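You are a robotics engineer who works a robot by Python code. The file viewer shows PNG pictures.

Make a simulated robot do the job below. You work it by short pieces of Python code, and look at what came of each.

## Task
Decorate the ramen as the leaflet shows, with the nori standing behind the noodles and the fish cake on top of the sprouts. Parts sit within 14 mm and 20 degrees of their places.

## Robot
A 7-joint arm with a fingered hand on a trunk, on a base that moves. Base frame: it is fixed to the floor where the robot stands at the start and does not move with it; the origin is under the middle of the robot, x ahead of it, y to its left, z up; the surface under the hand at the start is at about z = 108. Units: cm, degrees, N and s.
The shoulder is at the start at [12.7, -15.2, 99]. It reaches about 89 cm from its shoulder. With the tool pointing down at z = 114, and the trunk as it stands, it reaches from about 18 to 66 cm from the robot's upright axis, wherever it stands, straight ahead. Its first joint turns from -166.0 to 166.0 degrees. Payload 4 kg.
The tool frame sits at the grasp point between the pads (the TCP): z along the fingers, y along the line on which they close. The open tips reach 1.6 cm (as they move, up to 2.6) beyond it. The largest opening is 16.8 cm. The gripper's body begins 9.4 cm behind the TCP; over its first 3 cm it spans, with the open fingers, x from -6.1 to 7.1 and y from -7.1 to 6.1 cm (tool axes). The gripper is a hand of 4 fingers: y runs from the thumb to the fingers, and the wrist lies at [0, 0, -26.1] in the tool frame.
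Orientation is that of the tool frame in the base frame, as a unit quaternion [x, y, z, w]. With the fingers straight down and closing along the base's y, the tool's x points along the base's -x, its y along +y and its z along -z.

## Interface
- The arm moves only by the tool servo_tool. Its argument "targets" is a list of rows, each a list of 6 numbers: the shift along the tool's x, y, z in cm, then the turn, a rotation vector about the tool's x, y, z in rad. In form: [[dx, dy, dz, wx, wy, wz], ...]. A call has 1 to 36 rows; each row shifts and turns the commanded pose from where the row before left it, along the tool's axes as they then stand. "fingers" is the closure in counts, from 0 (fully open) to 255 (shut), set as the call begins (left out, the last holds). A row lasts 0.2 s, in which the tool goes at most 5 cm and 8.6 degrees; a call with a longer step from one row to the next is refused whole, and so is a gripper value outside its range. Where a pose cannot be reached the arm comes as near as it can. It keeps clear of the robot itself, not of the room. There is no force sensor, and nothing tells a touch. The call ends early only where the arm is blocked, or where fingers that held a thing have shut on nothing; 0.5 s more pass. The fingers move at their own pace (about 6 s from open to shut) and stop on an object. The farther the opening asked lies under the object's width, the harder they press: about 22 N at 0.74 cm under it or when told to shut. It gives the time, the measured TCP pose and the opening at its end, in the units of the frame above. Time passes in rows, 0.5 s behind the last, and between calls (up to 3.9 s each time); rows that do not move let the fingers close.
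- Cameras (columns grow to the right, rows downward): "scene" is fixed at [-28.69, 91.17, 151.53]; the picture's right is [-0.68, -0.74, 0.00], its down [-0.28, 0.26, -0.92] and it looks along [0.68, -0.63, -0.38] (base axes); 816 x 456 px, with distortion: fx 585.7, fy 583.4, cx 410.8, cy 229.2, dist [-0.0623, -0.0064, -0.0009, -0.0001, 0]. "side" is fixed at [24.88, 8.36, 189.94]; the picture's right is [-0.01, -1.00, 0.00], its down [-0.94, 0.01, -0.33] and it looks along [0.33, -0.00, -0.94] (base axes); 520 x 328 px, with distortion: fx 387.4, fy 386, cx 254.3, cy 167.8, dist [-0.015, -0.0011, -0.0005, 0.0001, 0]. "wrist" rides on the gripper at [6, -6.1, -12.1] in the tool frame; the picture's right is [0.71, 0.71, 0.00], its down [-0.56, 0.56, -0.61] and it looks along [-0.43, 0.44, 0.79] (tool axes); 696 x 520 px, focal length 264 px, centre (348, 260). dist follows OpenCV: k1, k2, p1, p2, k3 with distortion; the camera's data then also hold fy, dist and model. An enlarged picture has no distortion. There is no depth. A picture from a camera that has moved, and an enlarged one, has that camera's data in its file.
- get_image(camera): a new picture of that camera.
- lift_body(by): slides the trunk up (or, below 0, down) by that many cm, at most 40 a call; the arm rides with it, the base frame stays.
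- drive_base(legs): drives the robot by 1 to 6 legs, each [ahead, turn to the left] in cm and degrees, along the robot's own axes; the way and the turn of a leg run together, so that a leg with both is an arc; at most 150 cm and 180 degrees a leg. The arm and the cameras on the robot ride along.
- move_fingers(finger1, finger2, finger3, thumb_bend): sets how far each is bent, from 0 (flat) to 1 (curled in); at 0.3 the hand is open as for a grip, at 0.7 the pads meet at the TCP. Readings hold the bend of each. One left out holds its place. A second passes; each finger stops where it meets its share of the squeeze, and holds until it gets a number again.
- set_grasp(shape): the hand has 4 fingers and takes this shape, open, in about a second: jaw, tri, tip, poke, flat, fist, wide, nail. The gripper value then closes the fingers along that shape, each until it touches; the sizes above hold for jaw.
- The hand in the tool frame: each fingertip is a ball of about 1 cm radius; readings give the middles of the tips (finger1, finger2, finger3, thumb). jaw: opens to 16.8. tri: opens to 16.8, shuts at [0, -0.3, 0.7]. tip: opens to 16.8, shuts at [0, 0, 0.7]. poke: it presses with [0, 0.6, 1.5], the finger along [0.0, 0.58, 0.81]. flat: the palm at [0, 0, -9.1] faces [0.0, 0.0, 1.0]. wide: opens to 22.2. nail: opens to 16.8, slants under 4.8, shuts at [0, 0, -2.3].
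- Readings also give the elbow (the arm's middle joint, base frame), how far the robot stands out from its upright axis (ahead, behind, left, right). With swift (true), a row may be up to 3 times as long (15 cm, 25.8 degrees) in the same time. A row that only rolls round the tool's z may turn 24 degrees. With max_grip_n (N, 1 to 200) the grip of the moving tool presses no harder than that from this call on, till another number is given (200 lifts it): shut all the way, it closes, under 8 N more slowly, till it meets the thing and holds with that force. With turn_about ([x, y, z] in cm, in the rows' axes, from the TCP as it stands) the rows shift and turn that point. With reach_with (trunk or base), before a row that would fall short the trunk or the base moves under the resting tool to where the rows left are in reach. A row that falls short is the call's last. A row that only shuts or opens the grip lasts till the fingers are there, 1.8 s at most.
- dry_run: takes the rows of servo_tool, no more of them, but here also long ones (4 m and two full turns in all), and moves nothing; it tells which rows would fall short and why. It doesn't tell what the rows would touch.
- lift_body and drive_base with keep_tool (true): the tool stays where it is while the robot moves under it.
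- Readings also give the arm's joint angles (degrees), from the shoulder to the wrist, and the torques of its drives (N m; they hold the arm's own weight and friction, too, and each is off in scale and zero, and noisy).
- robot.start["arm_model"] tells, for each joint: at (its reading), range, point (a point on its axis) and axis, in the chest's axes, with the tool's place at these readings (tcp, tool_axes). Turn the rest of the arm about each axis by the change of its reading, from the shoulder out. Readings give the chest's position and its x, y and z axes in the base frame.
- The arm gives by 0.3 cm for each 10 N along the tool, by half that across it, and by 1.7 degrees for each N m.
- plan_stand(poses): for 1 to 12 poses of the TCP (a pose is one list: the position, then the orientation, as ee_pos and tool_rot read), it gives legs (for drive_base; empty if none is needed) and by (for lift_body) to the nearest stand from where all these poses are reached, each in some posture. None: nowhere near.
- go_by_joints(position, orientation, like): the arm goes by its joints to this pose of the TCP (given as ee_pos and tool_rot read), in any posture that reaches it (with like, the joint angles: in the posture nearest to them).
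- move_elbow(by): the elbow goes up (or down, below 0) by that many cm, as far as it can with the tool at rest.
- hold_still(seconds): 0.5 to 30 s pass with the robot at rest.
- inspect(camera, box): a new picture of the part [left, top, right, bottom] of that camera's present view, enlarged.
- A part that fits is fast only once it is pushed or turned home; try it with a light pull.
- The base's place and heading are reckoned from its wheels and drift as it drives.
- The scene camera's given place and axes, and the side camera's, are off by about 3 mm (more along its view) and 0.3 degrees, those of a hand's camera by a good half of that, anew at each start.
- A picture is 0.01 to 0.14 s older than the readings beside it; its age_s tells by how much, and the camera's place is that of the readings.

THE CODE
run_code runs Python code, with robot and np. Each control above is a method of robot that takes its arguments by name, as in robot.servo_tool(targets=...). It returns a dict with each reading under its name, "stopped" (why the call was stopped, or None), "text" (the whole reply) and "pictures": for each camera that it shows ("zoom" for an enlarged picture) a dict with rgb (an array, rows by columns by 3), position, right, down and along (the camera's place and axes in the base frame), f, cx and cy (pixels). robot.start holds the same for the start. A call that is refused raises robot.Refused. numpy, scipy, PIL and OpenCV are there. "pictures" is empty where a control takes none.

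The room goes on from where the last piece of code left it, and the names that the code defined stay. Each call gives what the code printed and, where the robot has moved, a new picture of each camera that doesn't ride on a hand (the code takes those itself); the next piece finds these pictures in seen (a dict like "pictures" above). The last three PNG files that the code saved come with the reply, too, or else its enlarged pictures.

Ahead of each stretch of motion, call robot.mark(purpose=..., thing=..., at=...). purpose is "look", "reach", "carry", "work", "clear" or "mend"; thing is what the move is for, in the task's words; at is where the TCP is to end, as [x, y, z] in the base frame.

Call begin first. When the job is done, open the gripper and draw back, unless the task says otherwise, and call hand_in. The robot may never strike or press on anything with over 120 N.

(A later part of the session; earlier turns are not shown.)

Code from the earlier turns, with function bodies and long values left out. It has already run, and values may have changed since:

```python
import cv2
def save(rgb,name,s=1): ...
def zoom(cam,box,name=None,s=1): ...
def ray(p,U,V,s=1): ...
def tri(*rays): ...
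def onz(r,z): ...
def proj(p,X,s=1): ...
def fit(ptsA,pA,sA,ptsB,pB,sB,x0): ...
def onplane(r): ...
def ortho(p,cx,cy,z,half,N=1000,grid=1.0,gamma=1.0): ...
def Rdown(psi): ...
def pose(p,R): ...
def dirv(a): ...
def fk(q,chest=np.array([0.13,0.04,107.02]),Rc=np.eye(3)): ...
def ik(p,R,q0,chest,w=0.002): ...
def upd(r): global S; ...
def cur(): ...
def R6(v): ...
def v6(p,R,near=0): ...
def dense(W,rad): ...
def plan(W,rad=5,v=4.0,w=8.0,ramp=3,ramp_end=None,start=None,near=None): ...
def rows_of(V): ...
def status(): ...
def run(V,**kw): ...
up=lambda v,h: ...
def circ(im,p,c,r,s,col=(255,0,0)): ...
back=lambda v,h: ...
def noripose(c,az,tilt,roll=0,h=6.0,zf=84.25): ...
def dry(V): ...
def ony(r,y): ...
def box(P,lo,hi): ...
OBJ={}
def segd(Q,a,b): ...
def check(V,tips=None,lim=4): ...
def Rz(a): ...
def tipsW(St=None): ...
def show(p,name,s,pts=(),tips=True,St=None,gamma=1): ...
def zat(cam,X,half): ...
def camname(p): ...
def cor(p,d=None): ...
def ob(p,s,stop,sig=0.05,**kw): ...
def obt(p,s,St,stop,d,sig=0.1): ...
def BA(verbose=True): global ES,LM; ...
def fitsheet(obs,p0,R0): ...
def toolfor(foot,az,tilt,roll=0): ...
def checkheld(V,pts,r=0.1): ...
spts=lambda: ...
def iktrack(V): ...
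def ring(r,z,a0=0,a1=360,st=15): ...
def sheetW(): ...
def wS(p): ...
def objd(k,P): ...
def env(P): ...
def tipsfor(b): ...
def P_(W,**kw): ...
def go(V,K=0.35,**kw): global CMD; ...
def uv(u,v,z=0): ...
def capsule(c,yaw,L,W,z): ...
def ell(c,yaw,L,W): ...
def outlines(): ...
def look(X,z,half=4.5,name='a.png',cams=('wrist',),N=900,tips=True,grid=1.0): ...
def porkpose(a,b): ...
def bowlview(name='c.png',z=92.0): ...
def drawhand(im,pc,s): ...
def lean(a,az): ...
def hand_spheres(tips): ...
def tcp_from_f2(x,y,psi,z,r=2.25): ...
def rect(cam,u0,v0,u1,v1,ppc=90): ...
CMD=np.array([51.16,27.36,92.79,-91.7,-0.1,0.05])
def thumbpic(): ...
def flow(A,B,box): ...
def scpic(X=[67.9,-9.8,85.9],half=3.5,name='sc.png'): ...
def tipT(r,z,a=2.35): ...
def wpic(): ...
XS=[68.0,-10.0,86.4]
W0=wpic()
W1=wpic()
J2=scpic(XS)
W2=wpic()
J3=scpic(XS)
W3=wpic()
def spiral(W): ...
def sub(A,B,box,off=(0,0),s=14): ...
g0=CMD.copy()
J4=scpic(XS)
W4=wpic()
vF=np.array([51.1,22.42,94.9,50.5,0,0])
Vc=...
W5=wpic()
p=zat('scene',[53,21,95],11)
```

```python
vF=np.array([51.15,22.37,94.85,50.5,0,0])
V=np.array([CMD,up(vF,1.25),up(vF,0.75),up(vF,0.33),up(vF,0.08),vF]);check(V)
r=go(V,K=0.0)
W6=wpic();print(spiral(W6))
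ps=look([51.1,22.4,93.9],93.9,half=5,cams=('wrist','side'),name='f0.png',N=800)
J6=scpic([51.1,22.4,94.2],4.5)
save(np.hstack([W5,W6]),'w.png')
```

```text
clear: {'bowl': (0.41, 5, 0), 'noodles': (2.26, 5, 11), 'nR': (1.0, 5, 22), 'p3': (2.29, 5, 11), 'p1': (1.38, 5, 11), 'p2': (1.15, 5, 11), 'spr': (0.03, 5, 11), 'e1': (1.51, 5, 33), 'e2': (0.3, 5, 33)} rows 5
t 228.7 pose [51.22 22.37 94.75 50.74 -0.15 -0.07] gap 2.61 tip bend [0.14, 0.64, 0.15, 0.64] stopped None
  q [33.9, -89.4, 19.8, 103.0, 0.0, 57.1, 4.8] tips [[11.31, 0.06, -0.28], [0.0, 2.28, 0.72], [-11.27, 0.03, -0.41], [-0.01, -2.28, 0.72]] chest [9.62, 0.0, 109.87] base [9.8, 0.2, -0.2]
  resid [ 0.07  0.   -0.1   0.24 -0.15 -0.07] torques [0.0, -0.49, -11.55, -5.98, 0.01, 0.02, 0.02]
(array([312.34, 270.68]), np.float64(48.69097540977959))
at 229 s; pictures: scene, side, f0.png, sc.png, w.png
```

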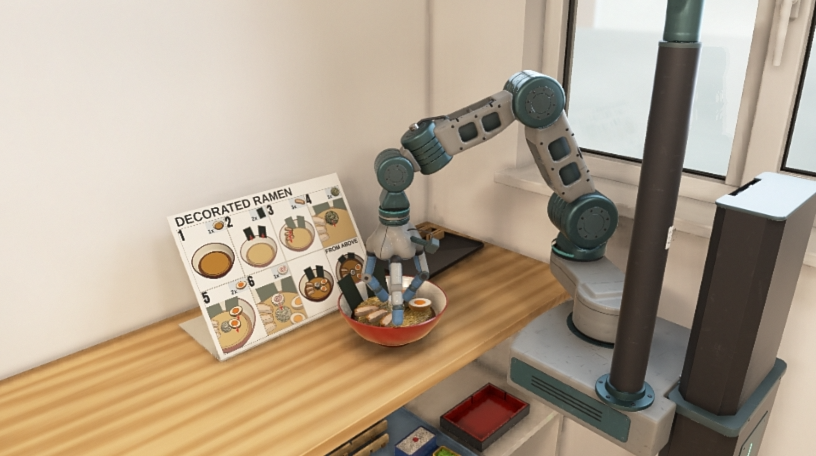

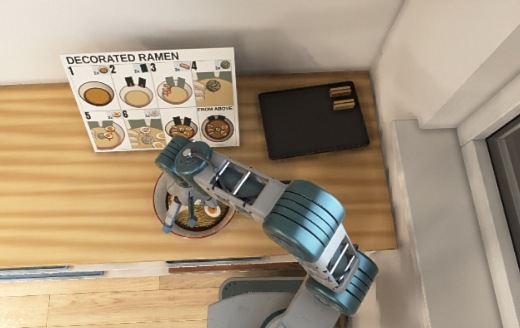

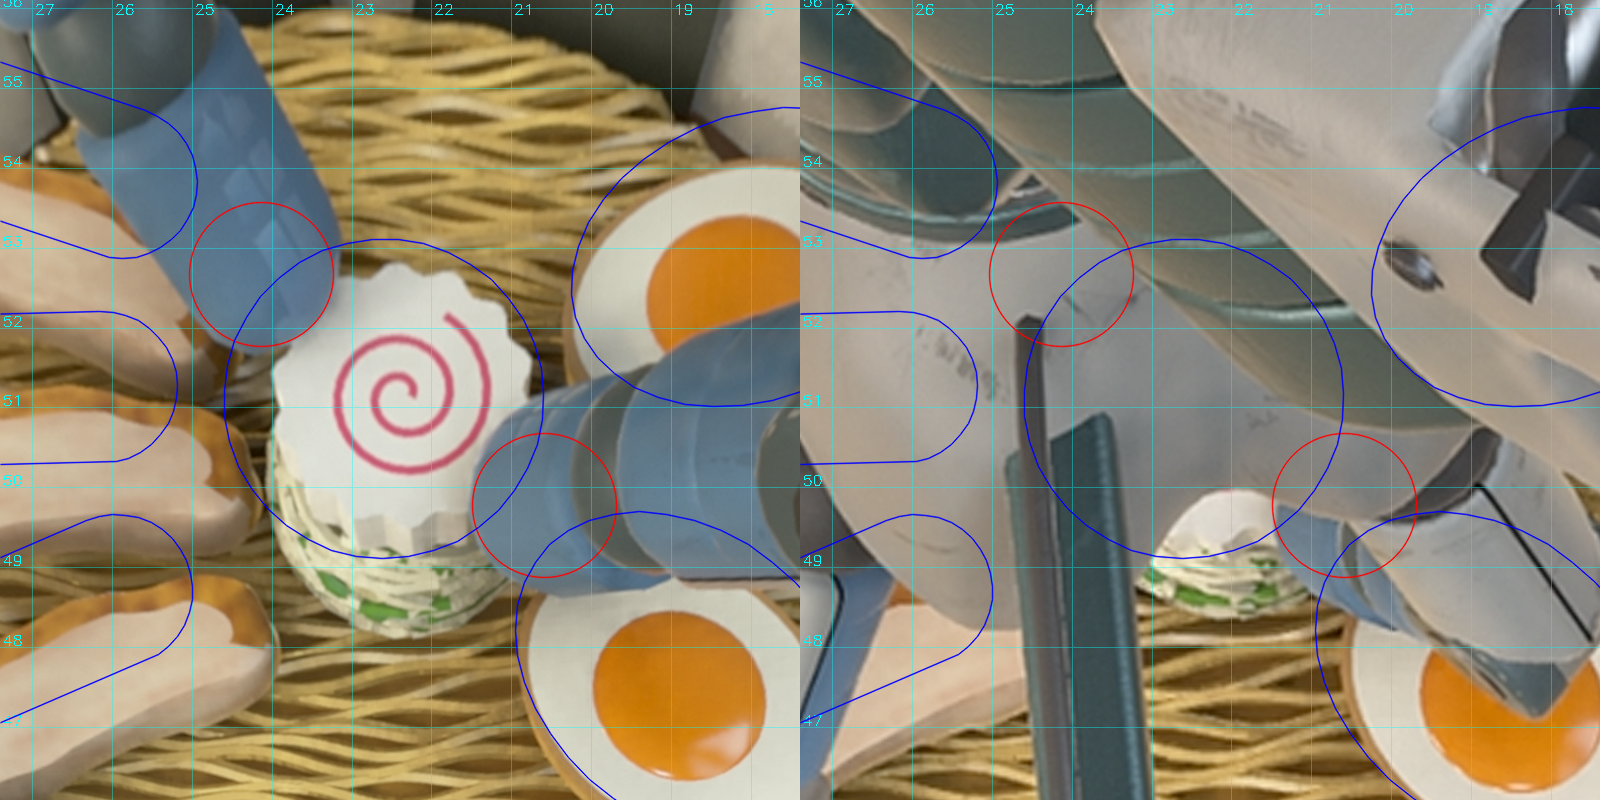

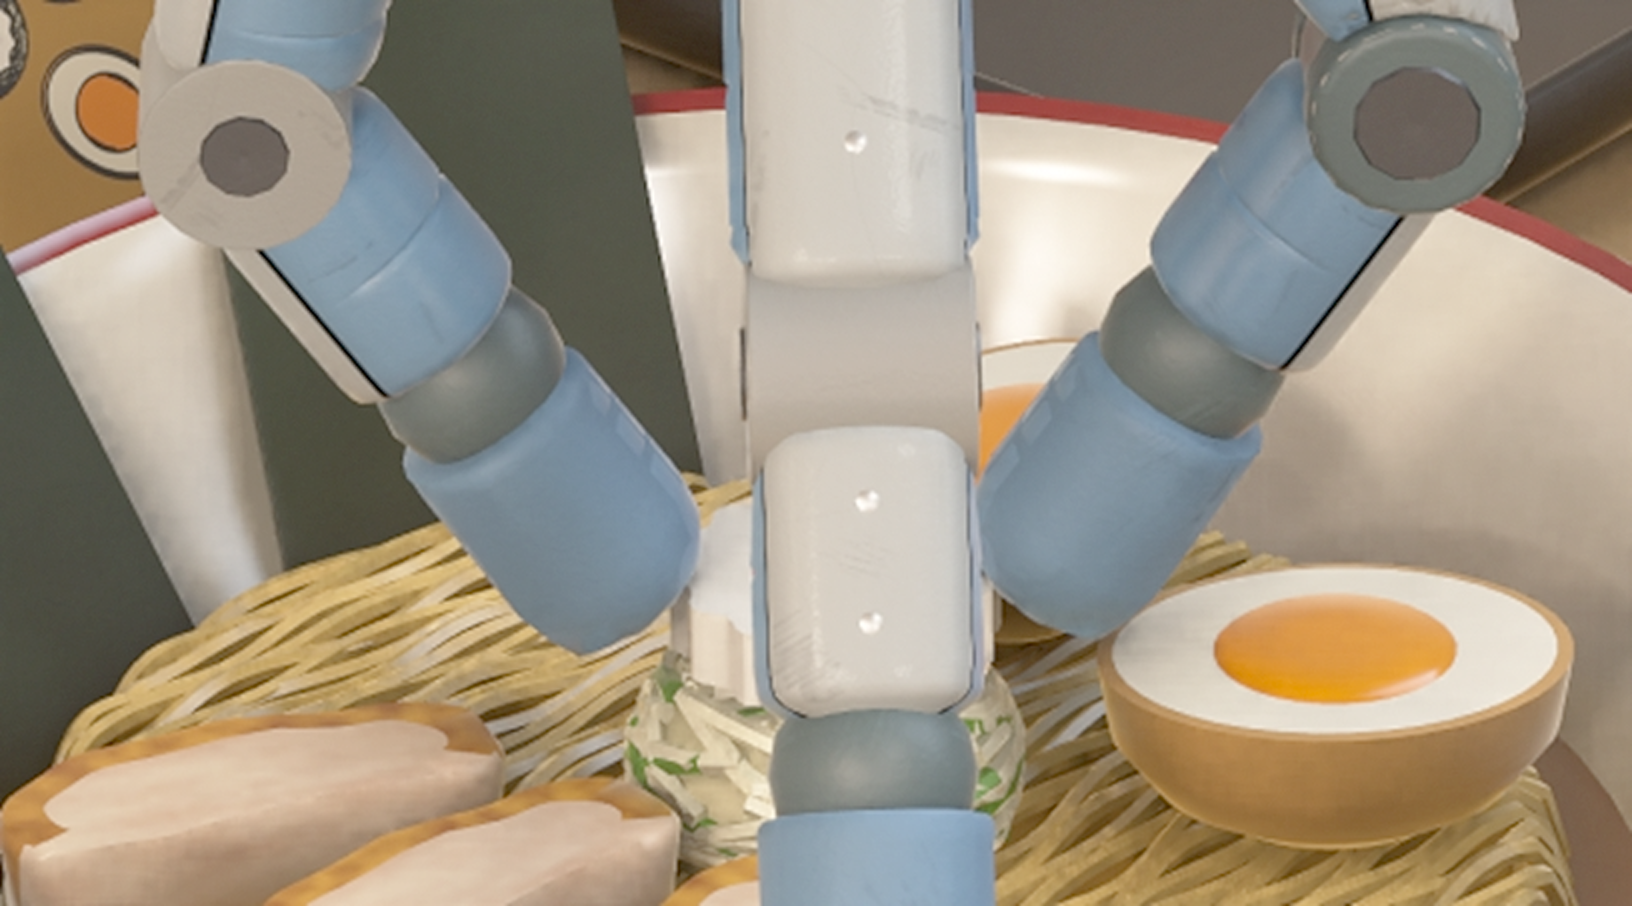

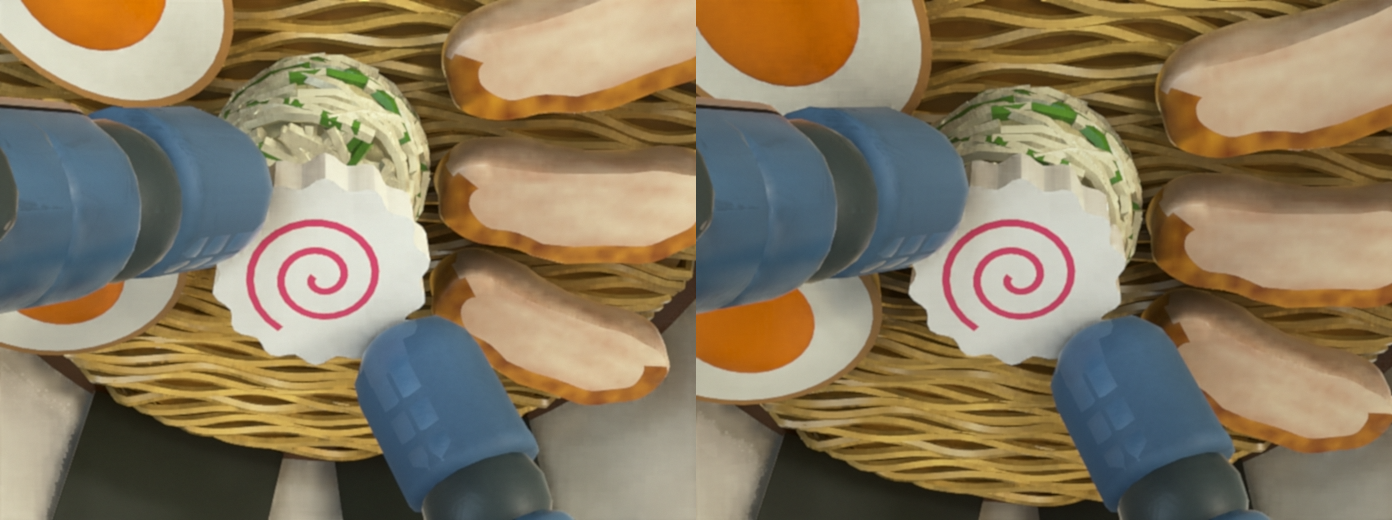

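```python
vEnd=np.array([50.0,3.0,108.0,60,0,0])
robot.mark(purpose='clear',thing='fish cake',at=[float(x) for x in vEnd[:3]])
g0=CMD.copy()
r=go(np.array([g0,up(g0,-0.07),up(g0,-0.07),up(g0,-0.07),up(g0,-0.07)]),K=0.0,fingers=196)
W7=wpic();print(spiral(W7))
ps=look([51.1,22.4,93.9],93.9,half=5,cams=('wrist',),name='f0.png',N=800)
J7=scpic([51.1,22.4,94.2],4.5)
save(np.hstack([W6,W7]),'w.png')
```

```text
t 230.3 pose [51.14 22.37 94.81 50.74 -0.15 -0.07] gap 3.73 tip bend [0.05, 0.61, 0.05, 0.61] stopped None
  q [33.9, -89.4, 19.8, 103.2, 0.0, 56.9, 4.8] tips [[12.38, 0.03, -1.18], [-0.01, 2.88, 0.73], [-12.4, -0.02, -1.27], [-0.03, -2.85, 0.71]] chest [9.61, -0.01, 109.87] base [9.8, 0.2, -0.2]
  resid [-0.01  0.    0.03  0.24 -0.15 -0.07] torques [-0.48, -0.13, -11.29, -6.42, 0.03, 0.1, 0.02]
(array([312.54, 269.04]), np.float64(48.60064157806179))
at 230 s; pictures: scene, side, f0.png, sc.png, w.png
```

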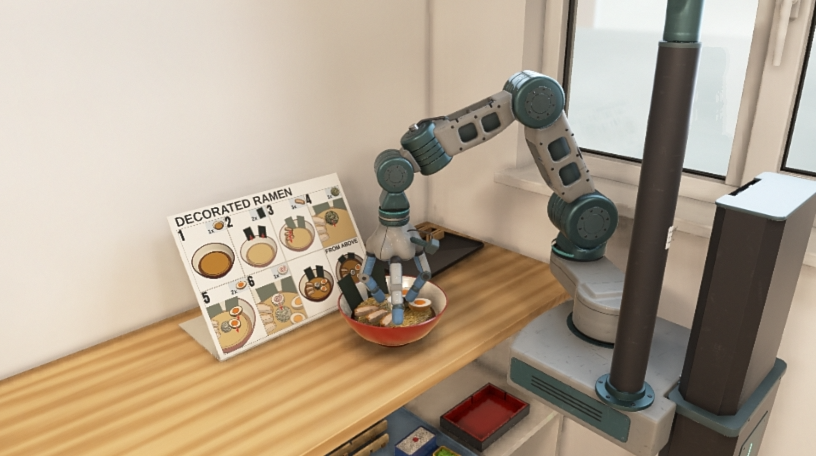

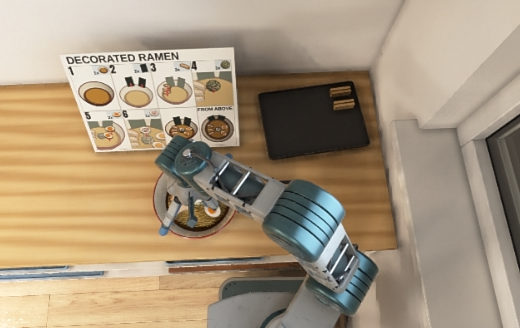

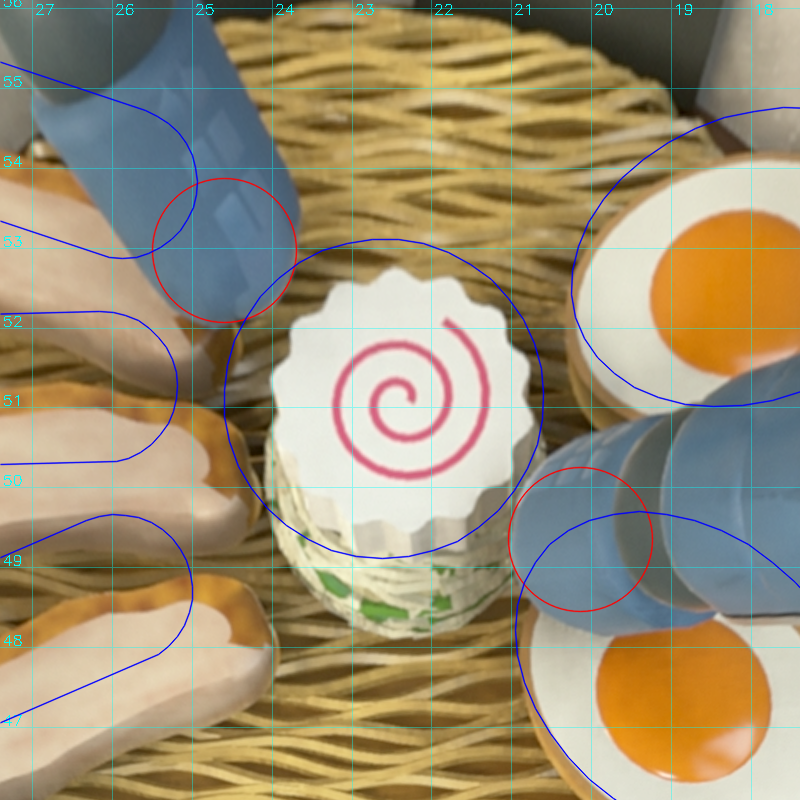

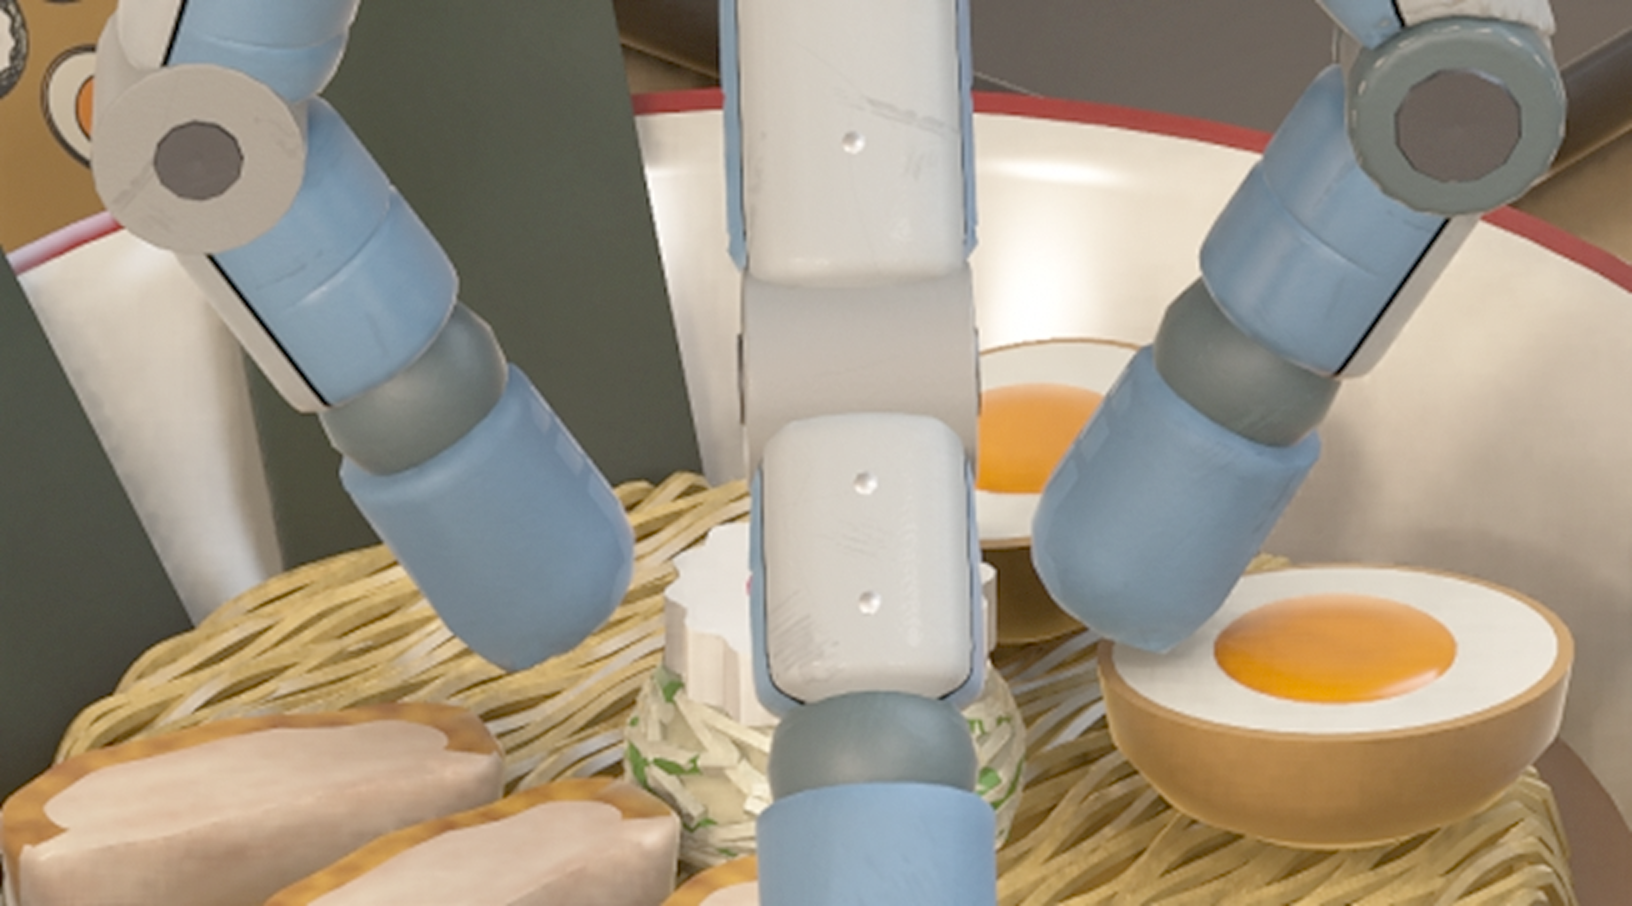

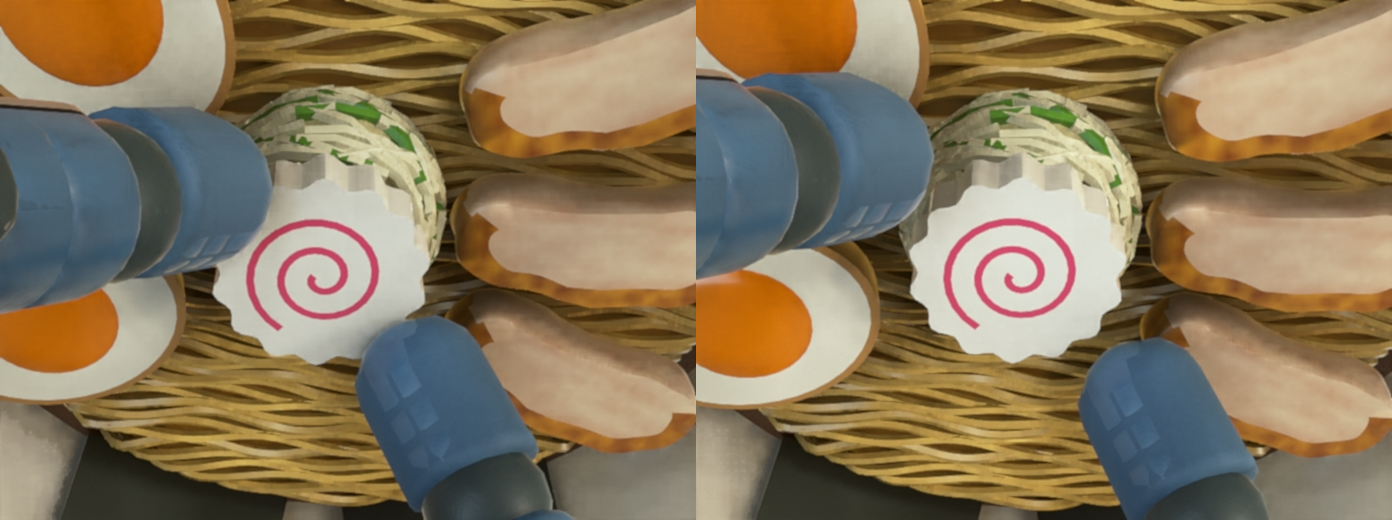

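```python
OBJ['fish']=(np.array([51.15,22.37,93.4]),np.eye(3),[1.2,1.2,0.4])
vEnd=np.array([55.0,-2.0,107.0,50.5,0,0])
robot.mark(purpose='clear',thing='fish cake',at=[float(x) for x in vEnd[:3]])
V=P_([up(CMD,8.5),vEnd],v=3.0,rad=4,ramp=3,ramp_end=4);print(len(V)-1)
check(V);check(V[3:],tips=tipT(12.4,-1.25,9.35));check(V[3:],tips=tipT(9.35,0.7,9.35))
d_=robot.dry_run(targets=rows_of(V));print(d_['text'][:200])
if 'every row is in reach' in d_['text']:
    r=go(V,fingers=0,max_grip_n=200)
bowlview('b.png',92.6)
p=zat('scene',[53,22.5,93],9);save(cv2.resize(p['rgb'].astype(np.uint8),None,fx=2,fy=2,interpolation=cv2.INTER_CUBIC),'sc2.png')
```

```text
15
clear: {'bowl': (1.49, 0, 0), 'noodles': (2.18, 0, 11), 'nR': (1.28, 0, 23), 'p3': (2.47, 0, 11), 'p1': (1.12, 0, 11), 'p2': (1.09, 0, 11), 'spr': (0.28, 0, 33), 'e1': (1.59, 0, 33), 'e2': (0.2, 0, 33), 'fish': (0.7, 0, 33)} rows 15
clear: {'nL': (3.68, 0, 11)} rows 12
clear: {'nL': (3.68, 0, 11), 'nR': (2.88, 0, 22)} rows 12
every row is in reach
fingertips at the last pose, as now bent (base frame): [[45.4, 5.9, 108.2], [56.8, 0.2, 106.3], [64.5, -9.9, 108.2], [53.1, -4.2, 106.3]]
t 233.6 pose [ 54.88  -2.05 106.93  50.85  -0.04  -0.11] gap 16.74 tip bend [0.05, 0.3, 0.05, 0.29] stopped None
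  q [53.4, -74.2, -1.9, 105.4, -0.6, 76.5, -29.4] tips [[12.38, 0.03, -1.18], [-0.03, 9.22, 0.65], [-12.4, -0.02, -1.27], [-0.01, -9.37, 0.64]] chest [9.61, -0.02, 109.87] base [9.8, 0.2, -0.2]
  resid [-0.12 -0.05 -0.07  0.35 -0.04 -0.11] torques [-0.6, -0.38, -7.52, -7.01, 0.12, 0.18, -0.03]
at 234 s; pictures: scene, side, b.png, sc2.png
```

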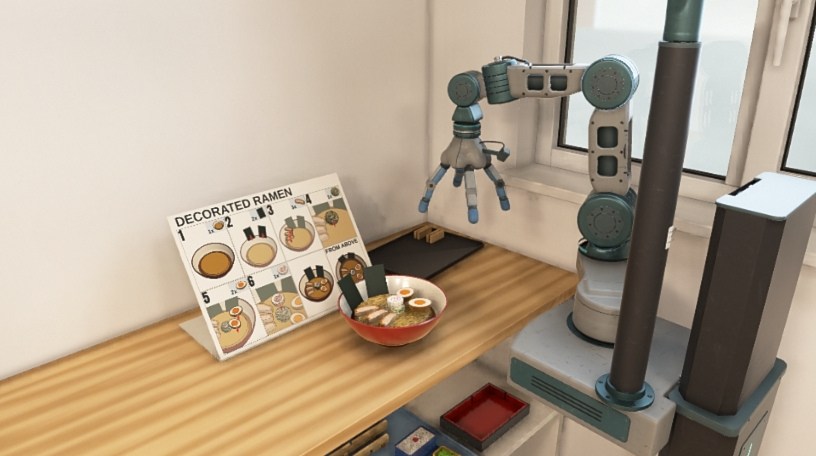

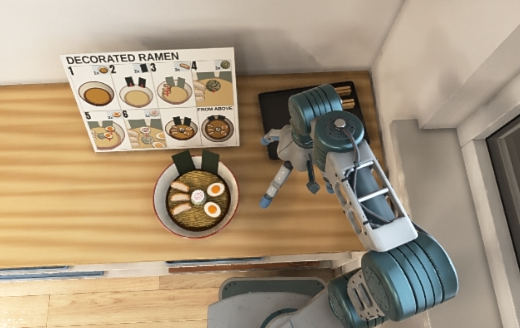

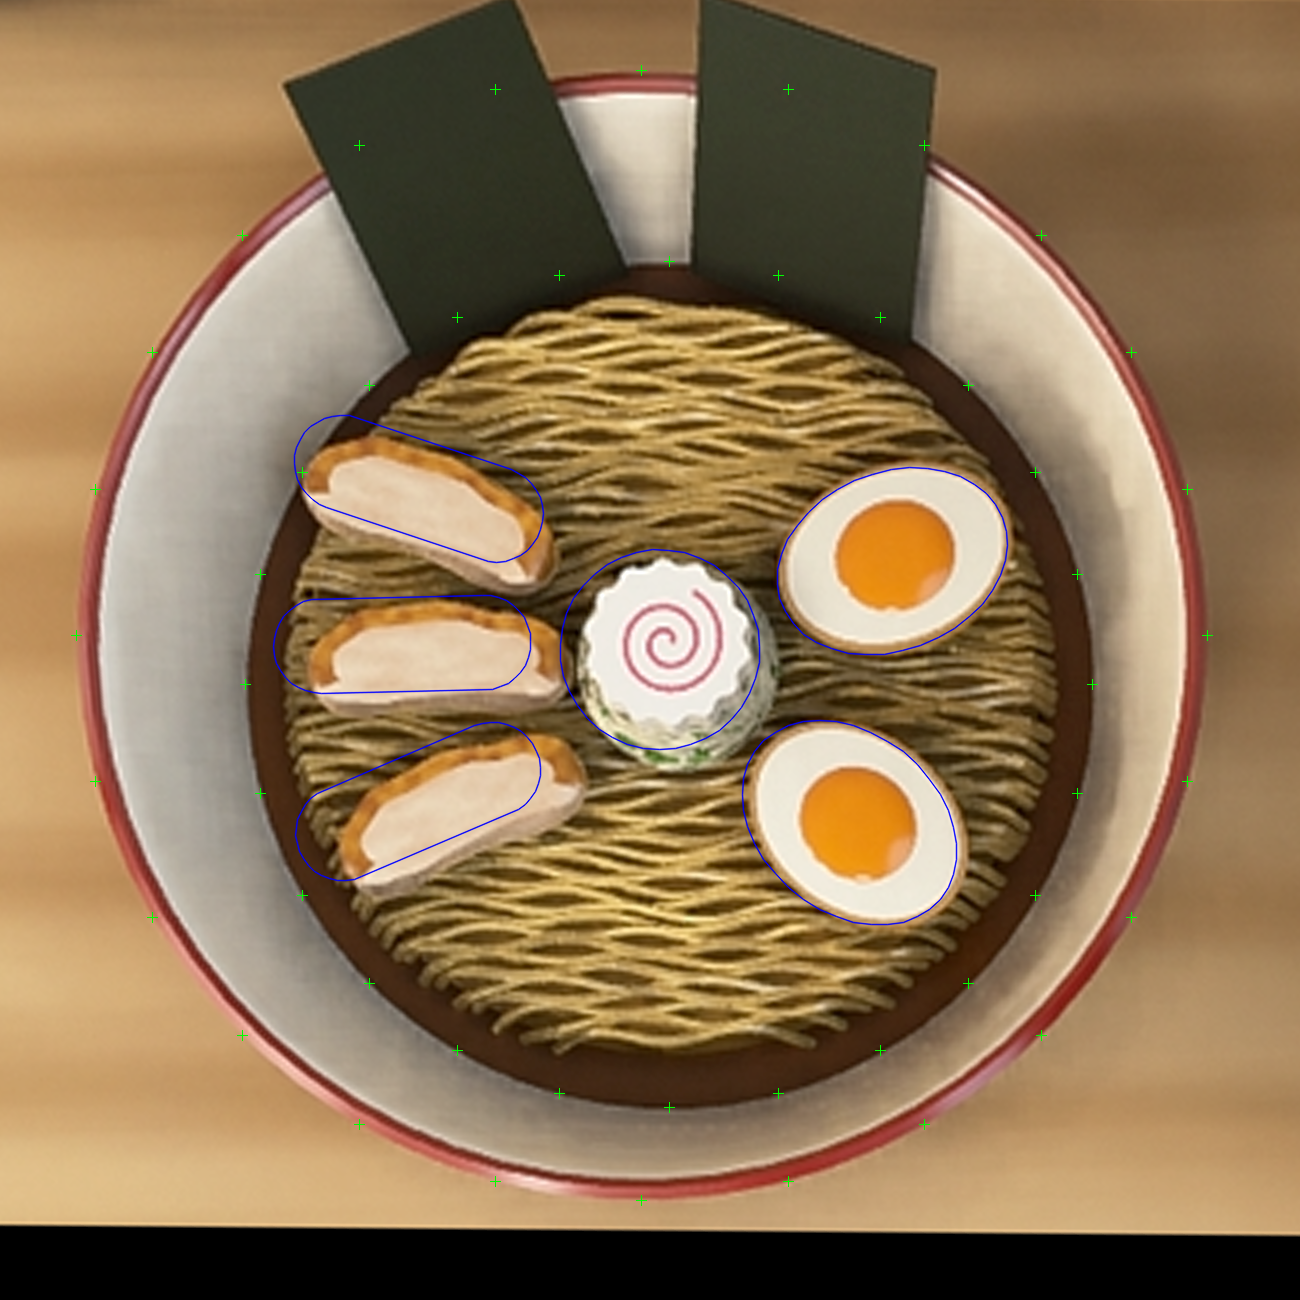

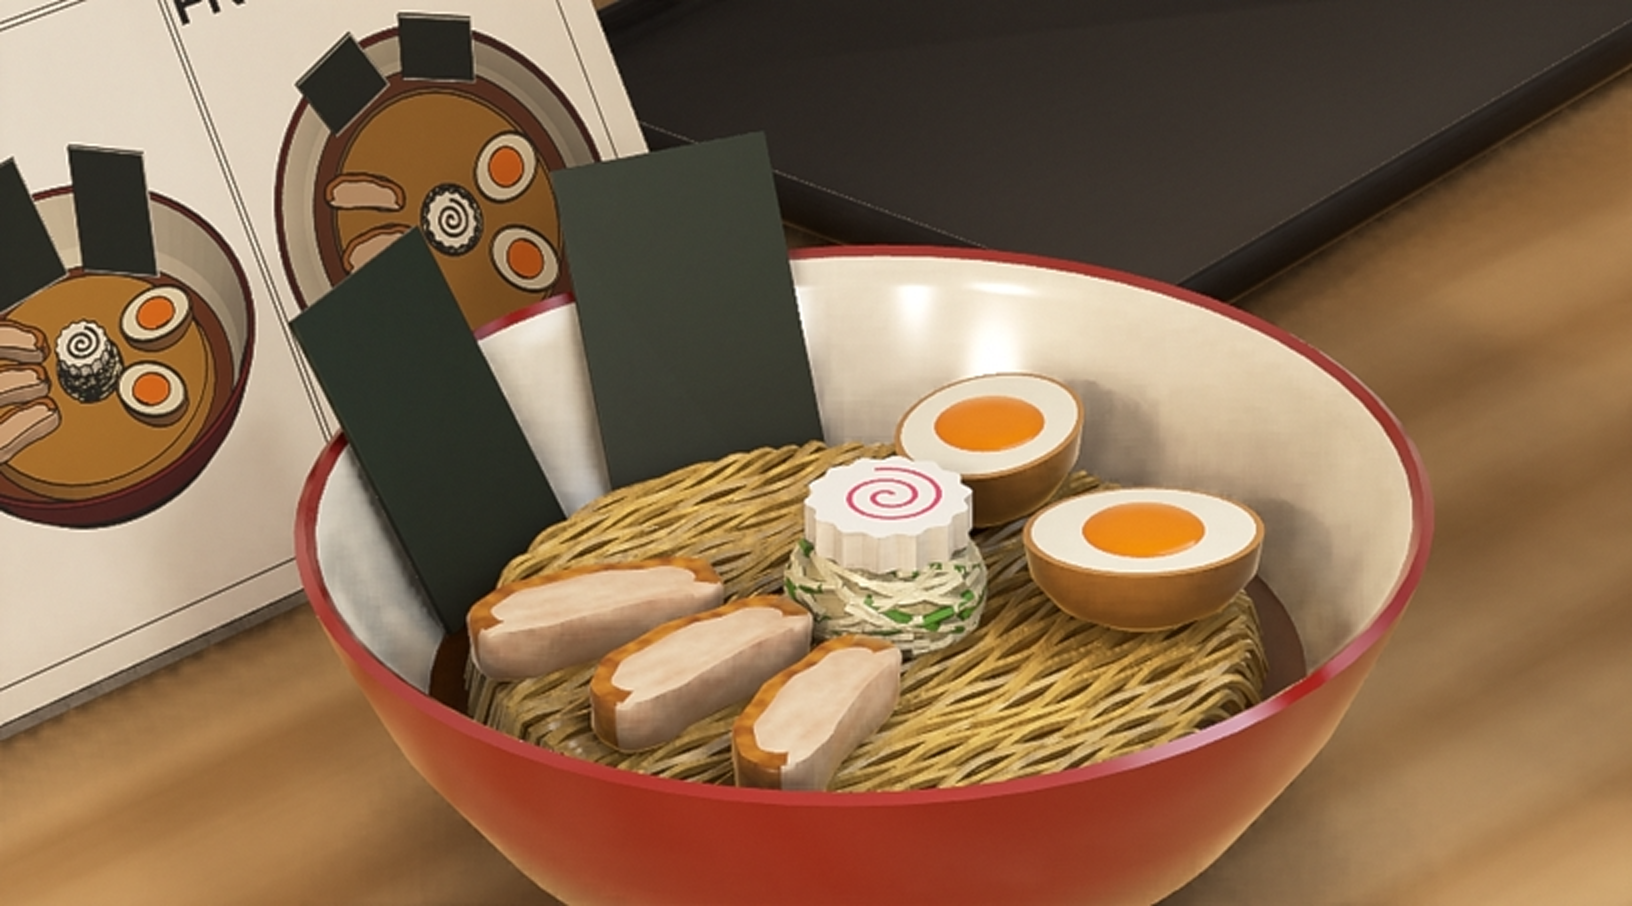

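```python
pa=cor(zat('side',[51,20,92.9],7));pb_=cor(zat('scene',[51,20,92.9],6))
save(np.hstack([ortho(pa,50.6,20,92.85,6,780,gamma=0.9,grid=1),ortho(pb_,50.6,20,92.85,6,780,gamma=0.9,grid=1)]),'eg.png')
pl=zoom('side',[160,95,245,152]);save(cv2.resize(pl['rgb'].astype(np.uint8),None,fx=3,fy=3,interpolation=cv2.INTER_CUBIC),'lf.png')
bowlview('b.png',92.2)
```

```text
at 234 s; pictures: eg.png, lf.png, b.png
```

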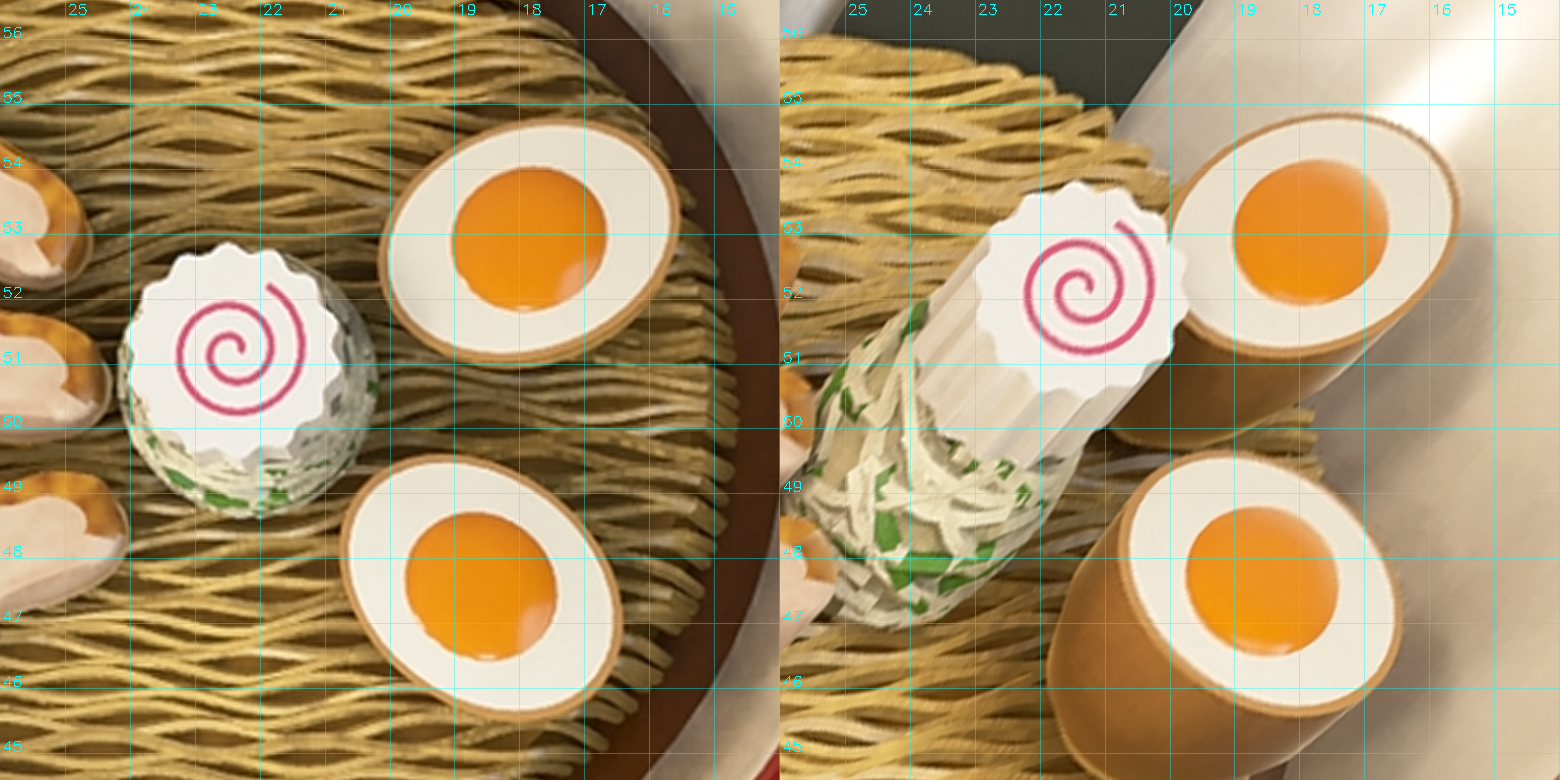

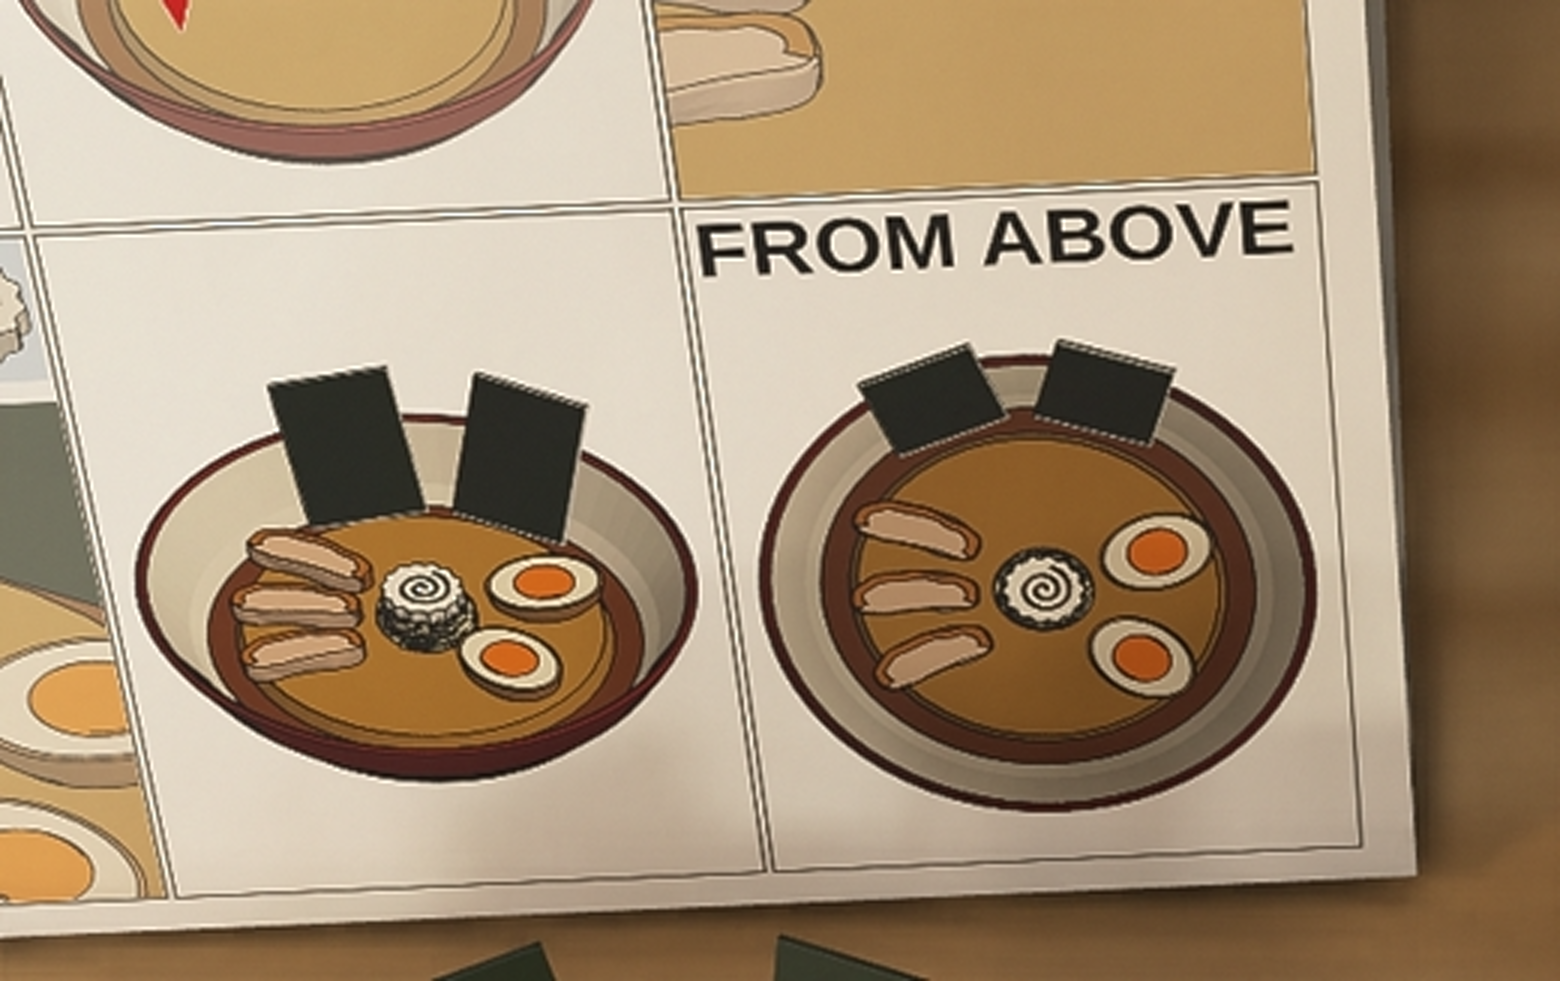

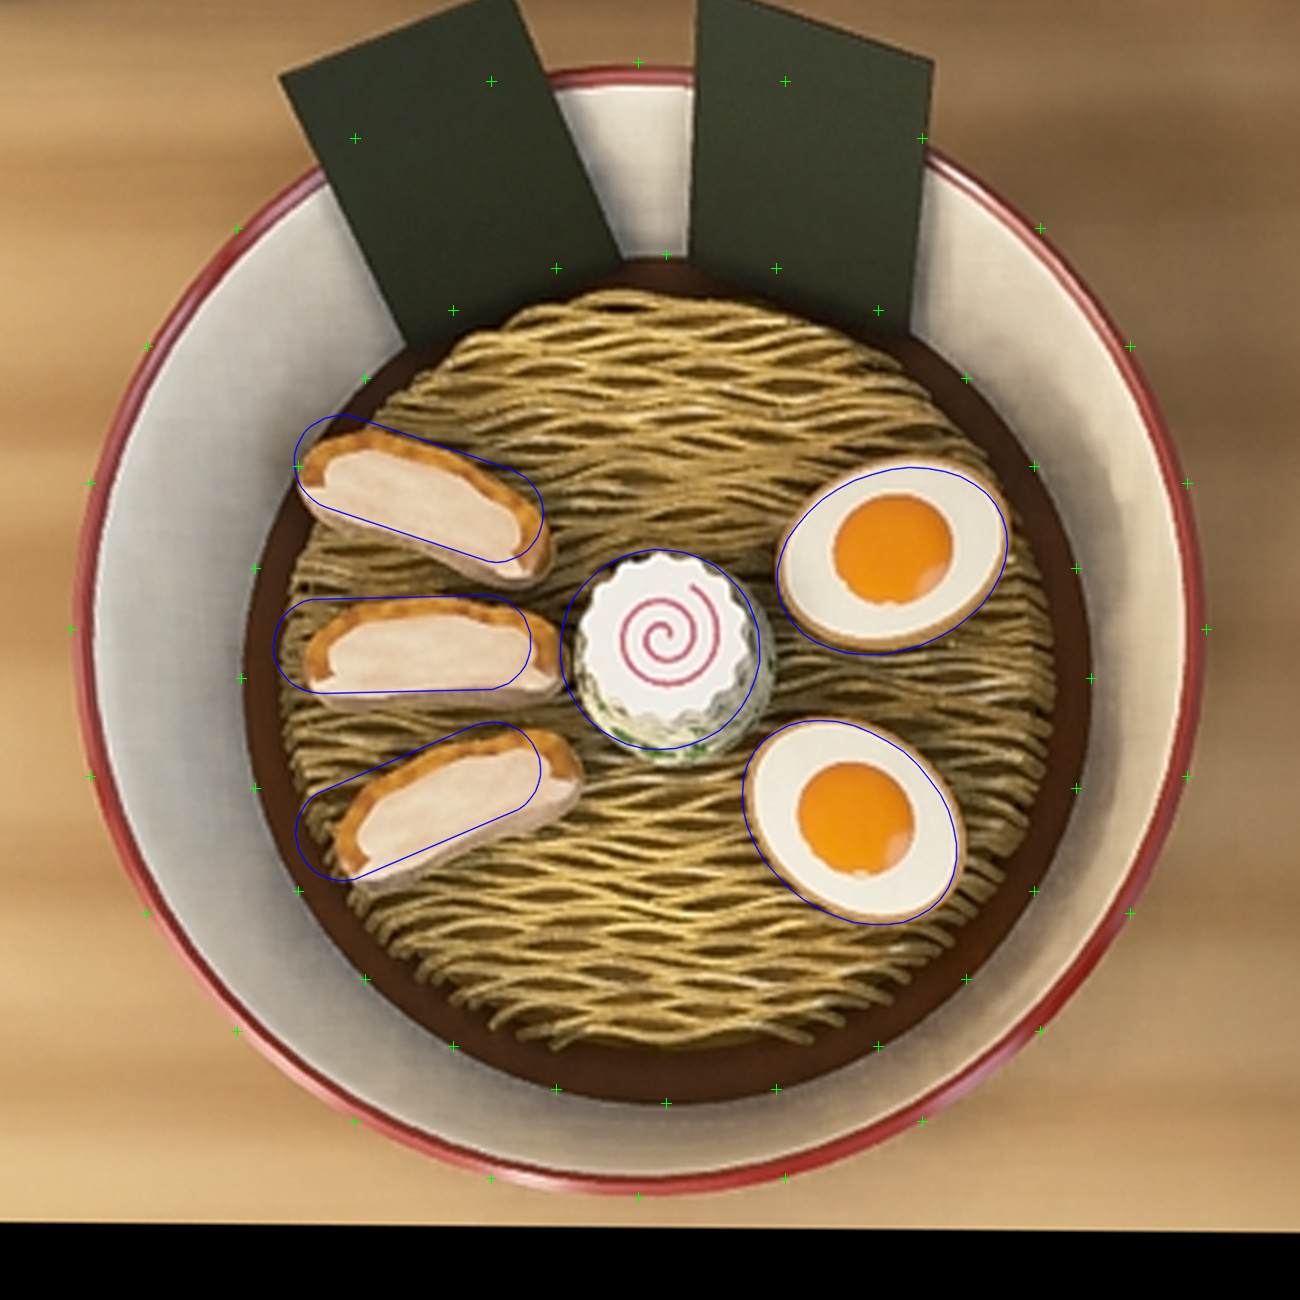

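Request:
hand_in()

```text
Handed in.
```

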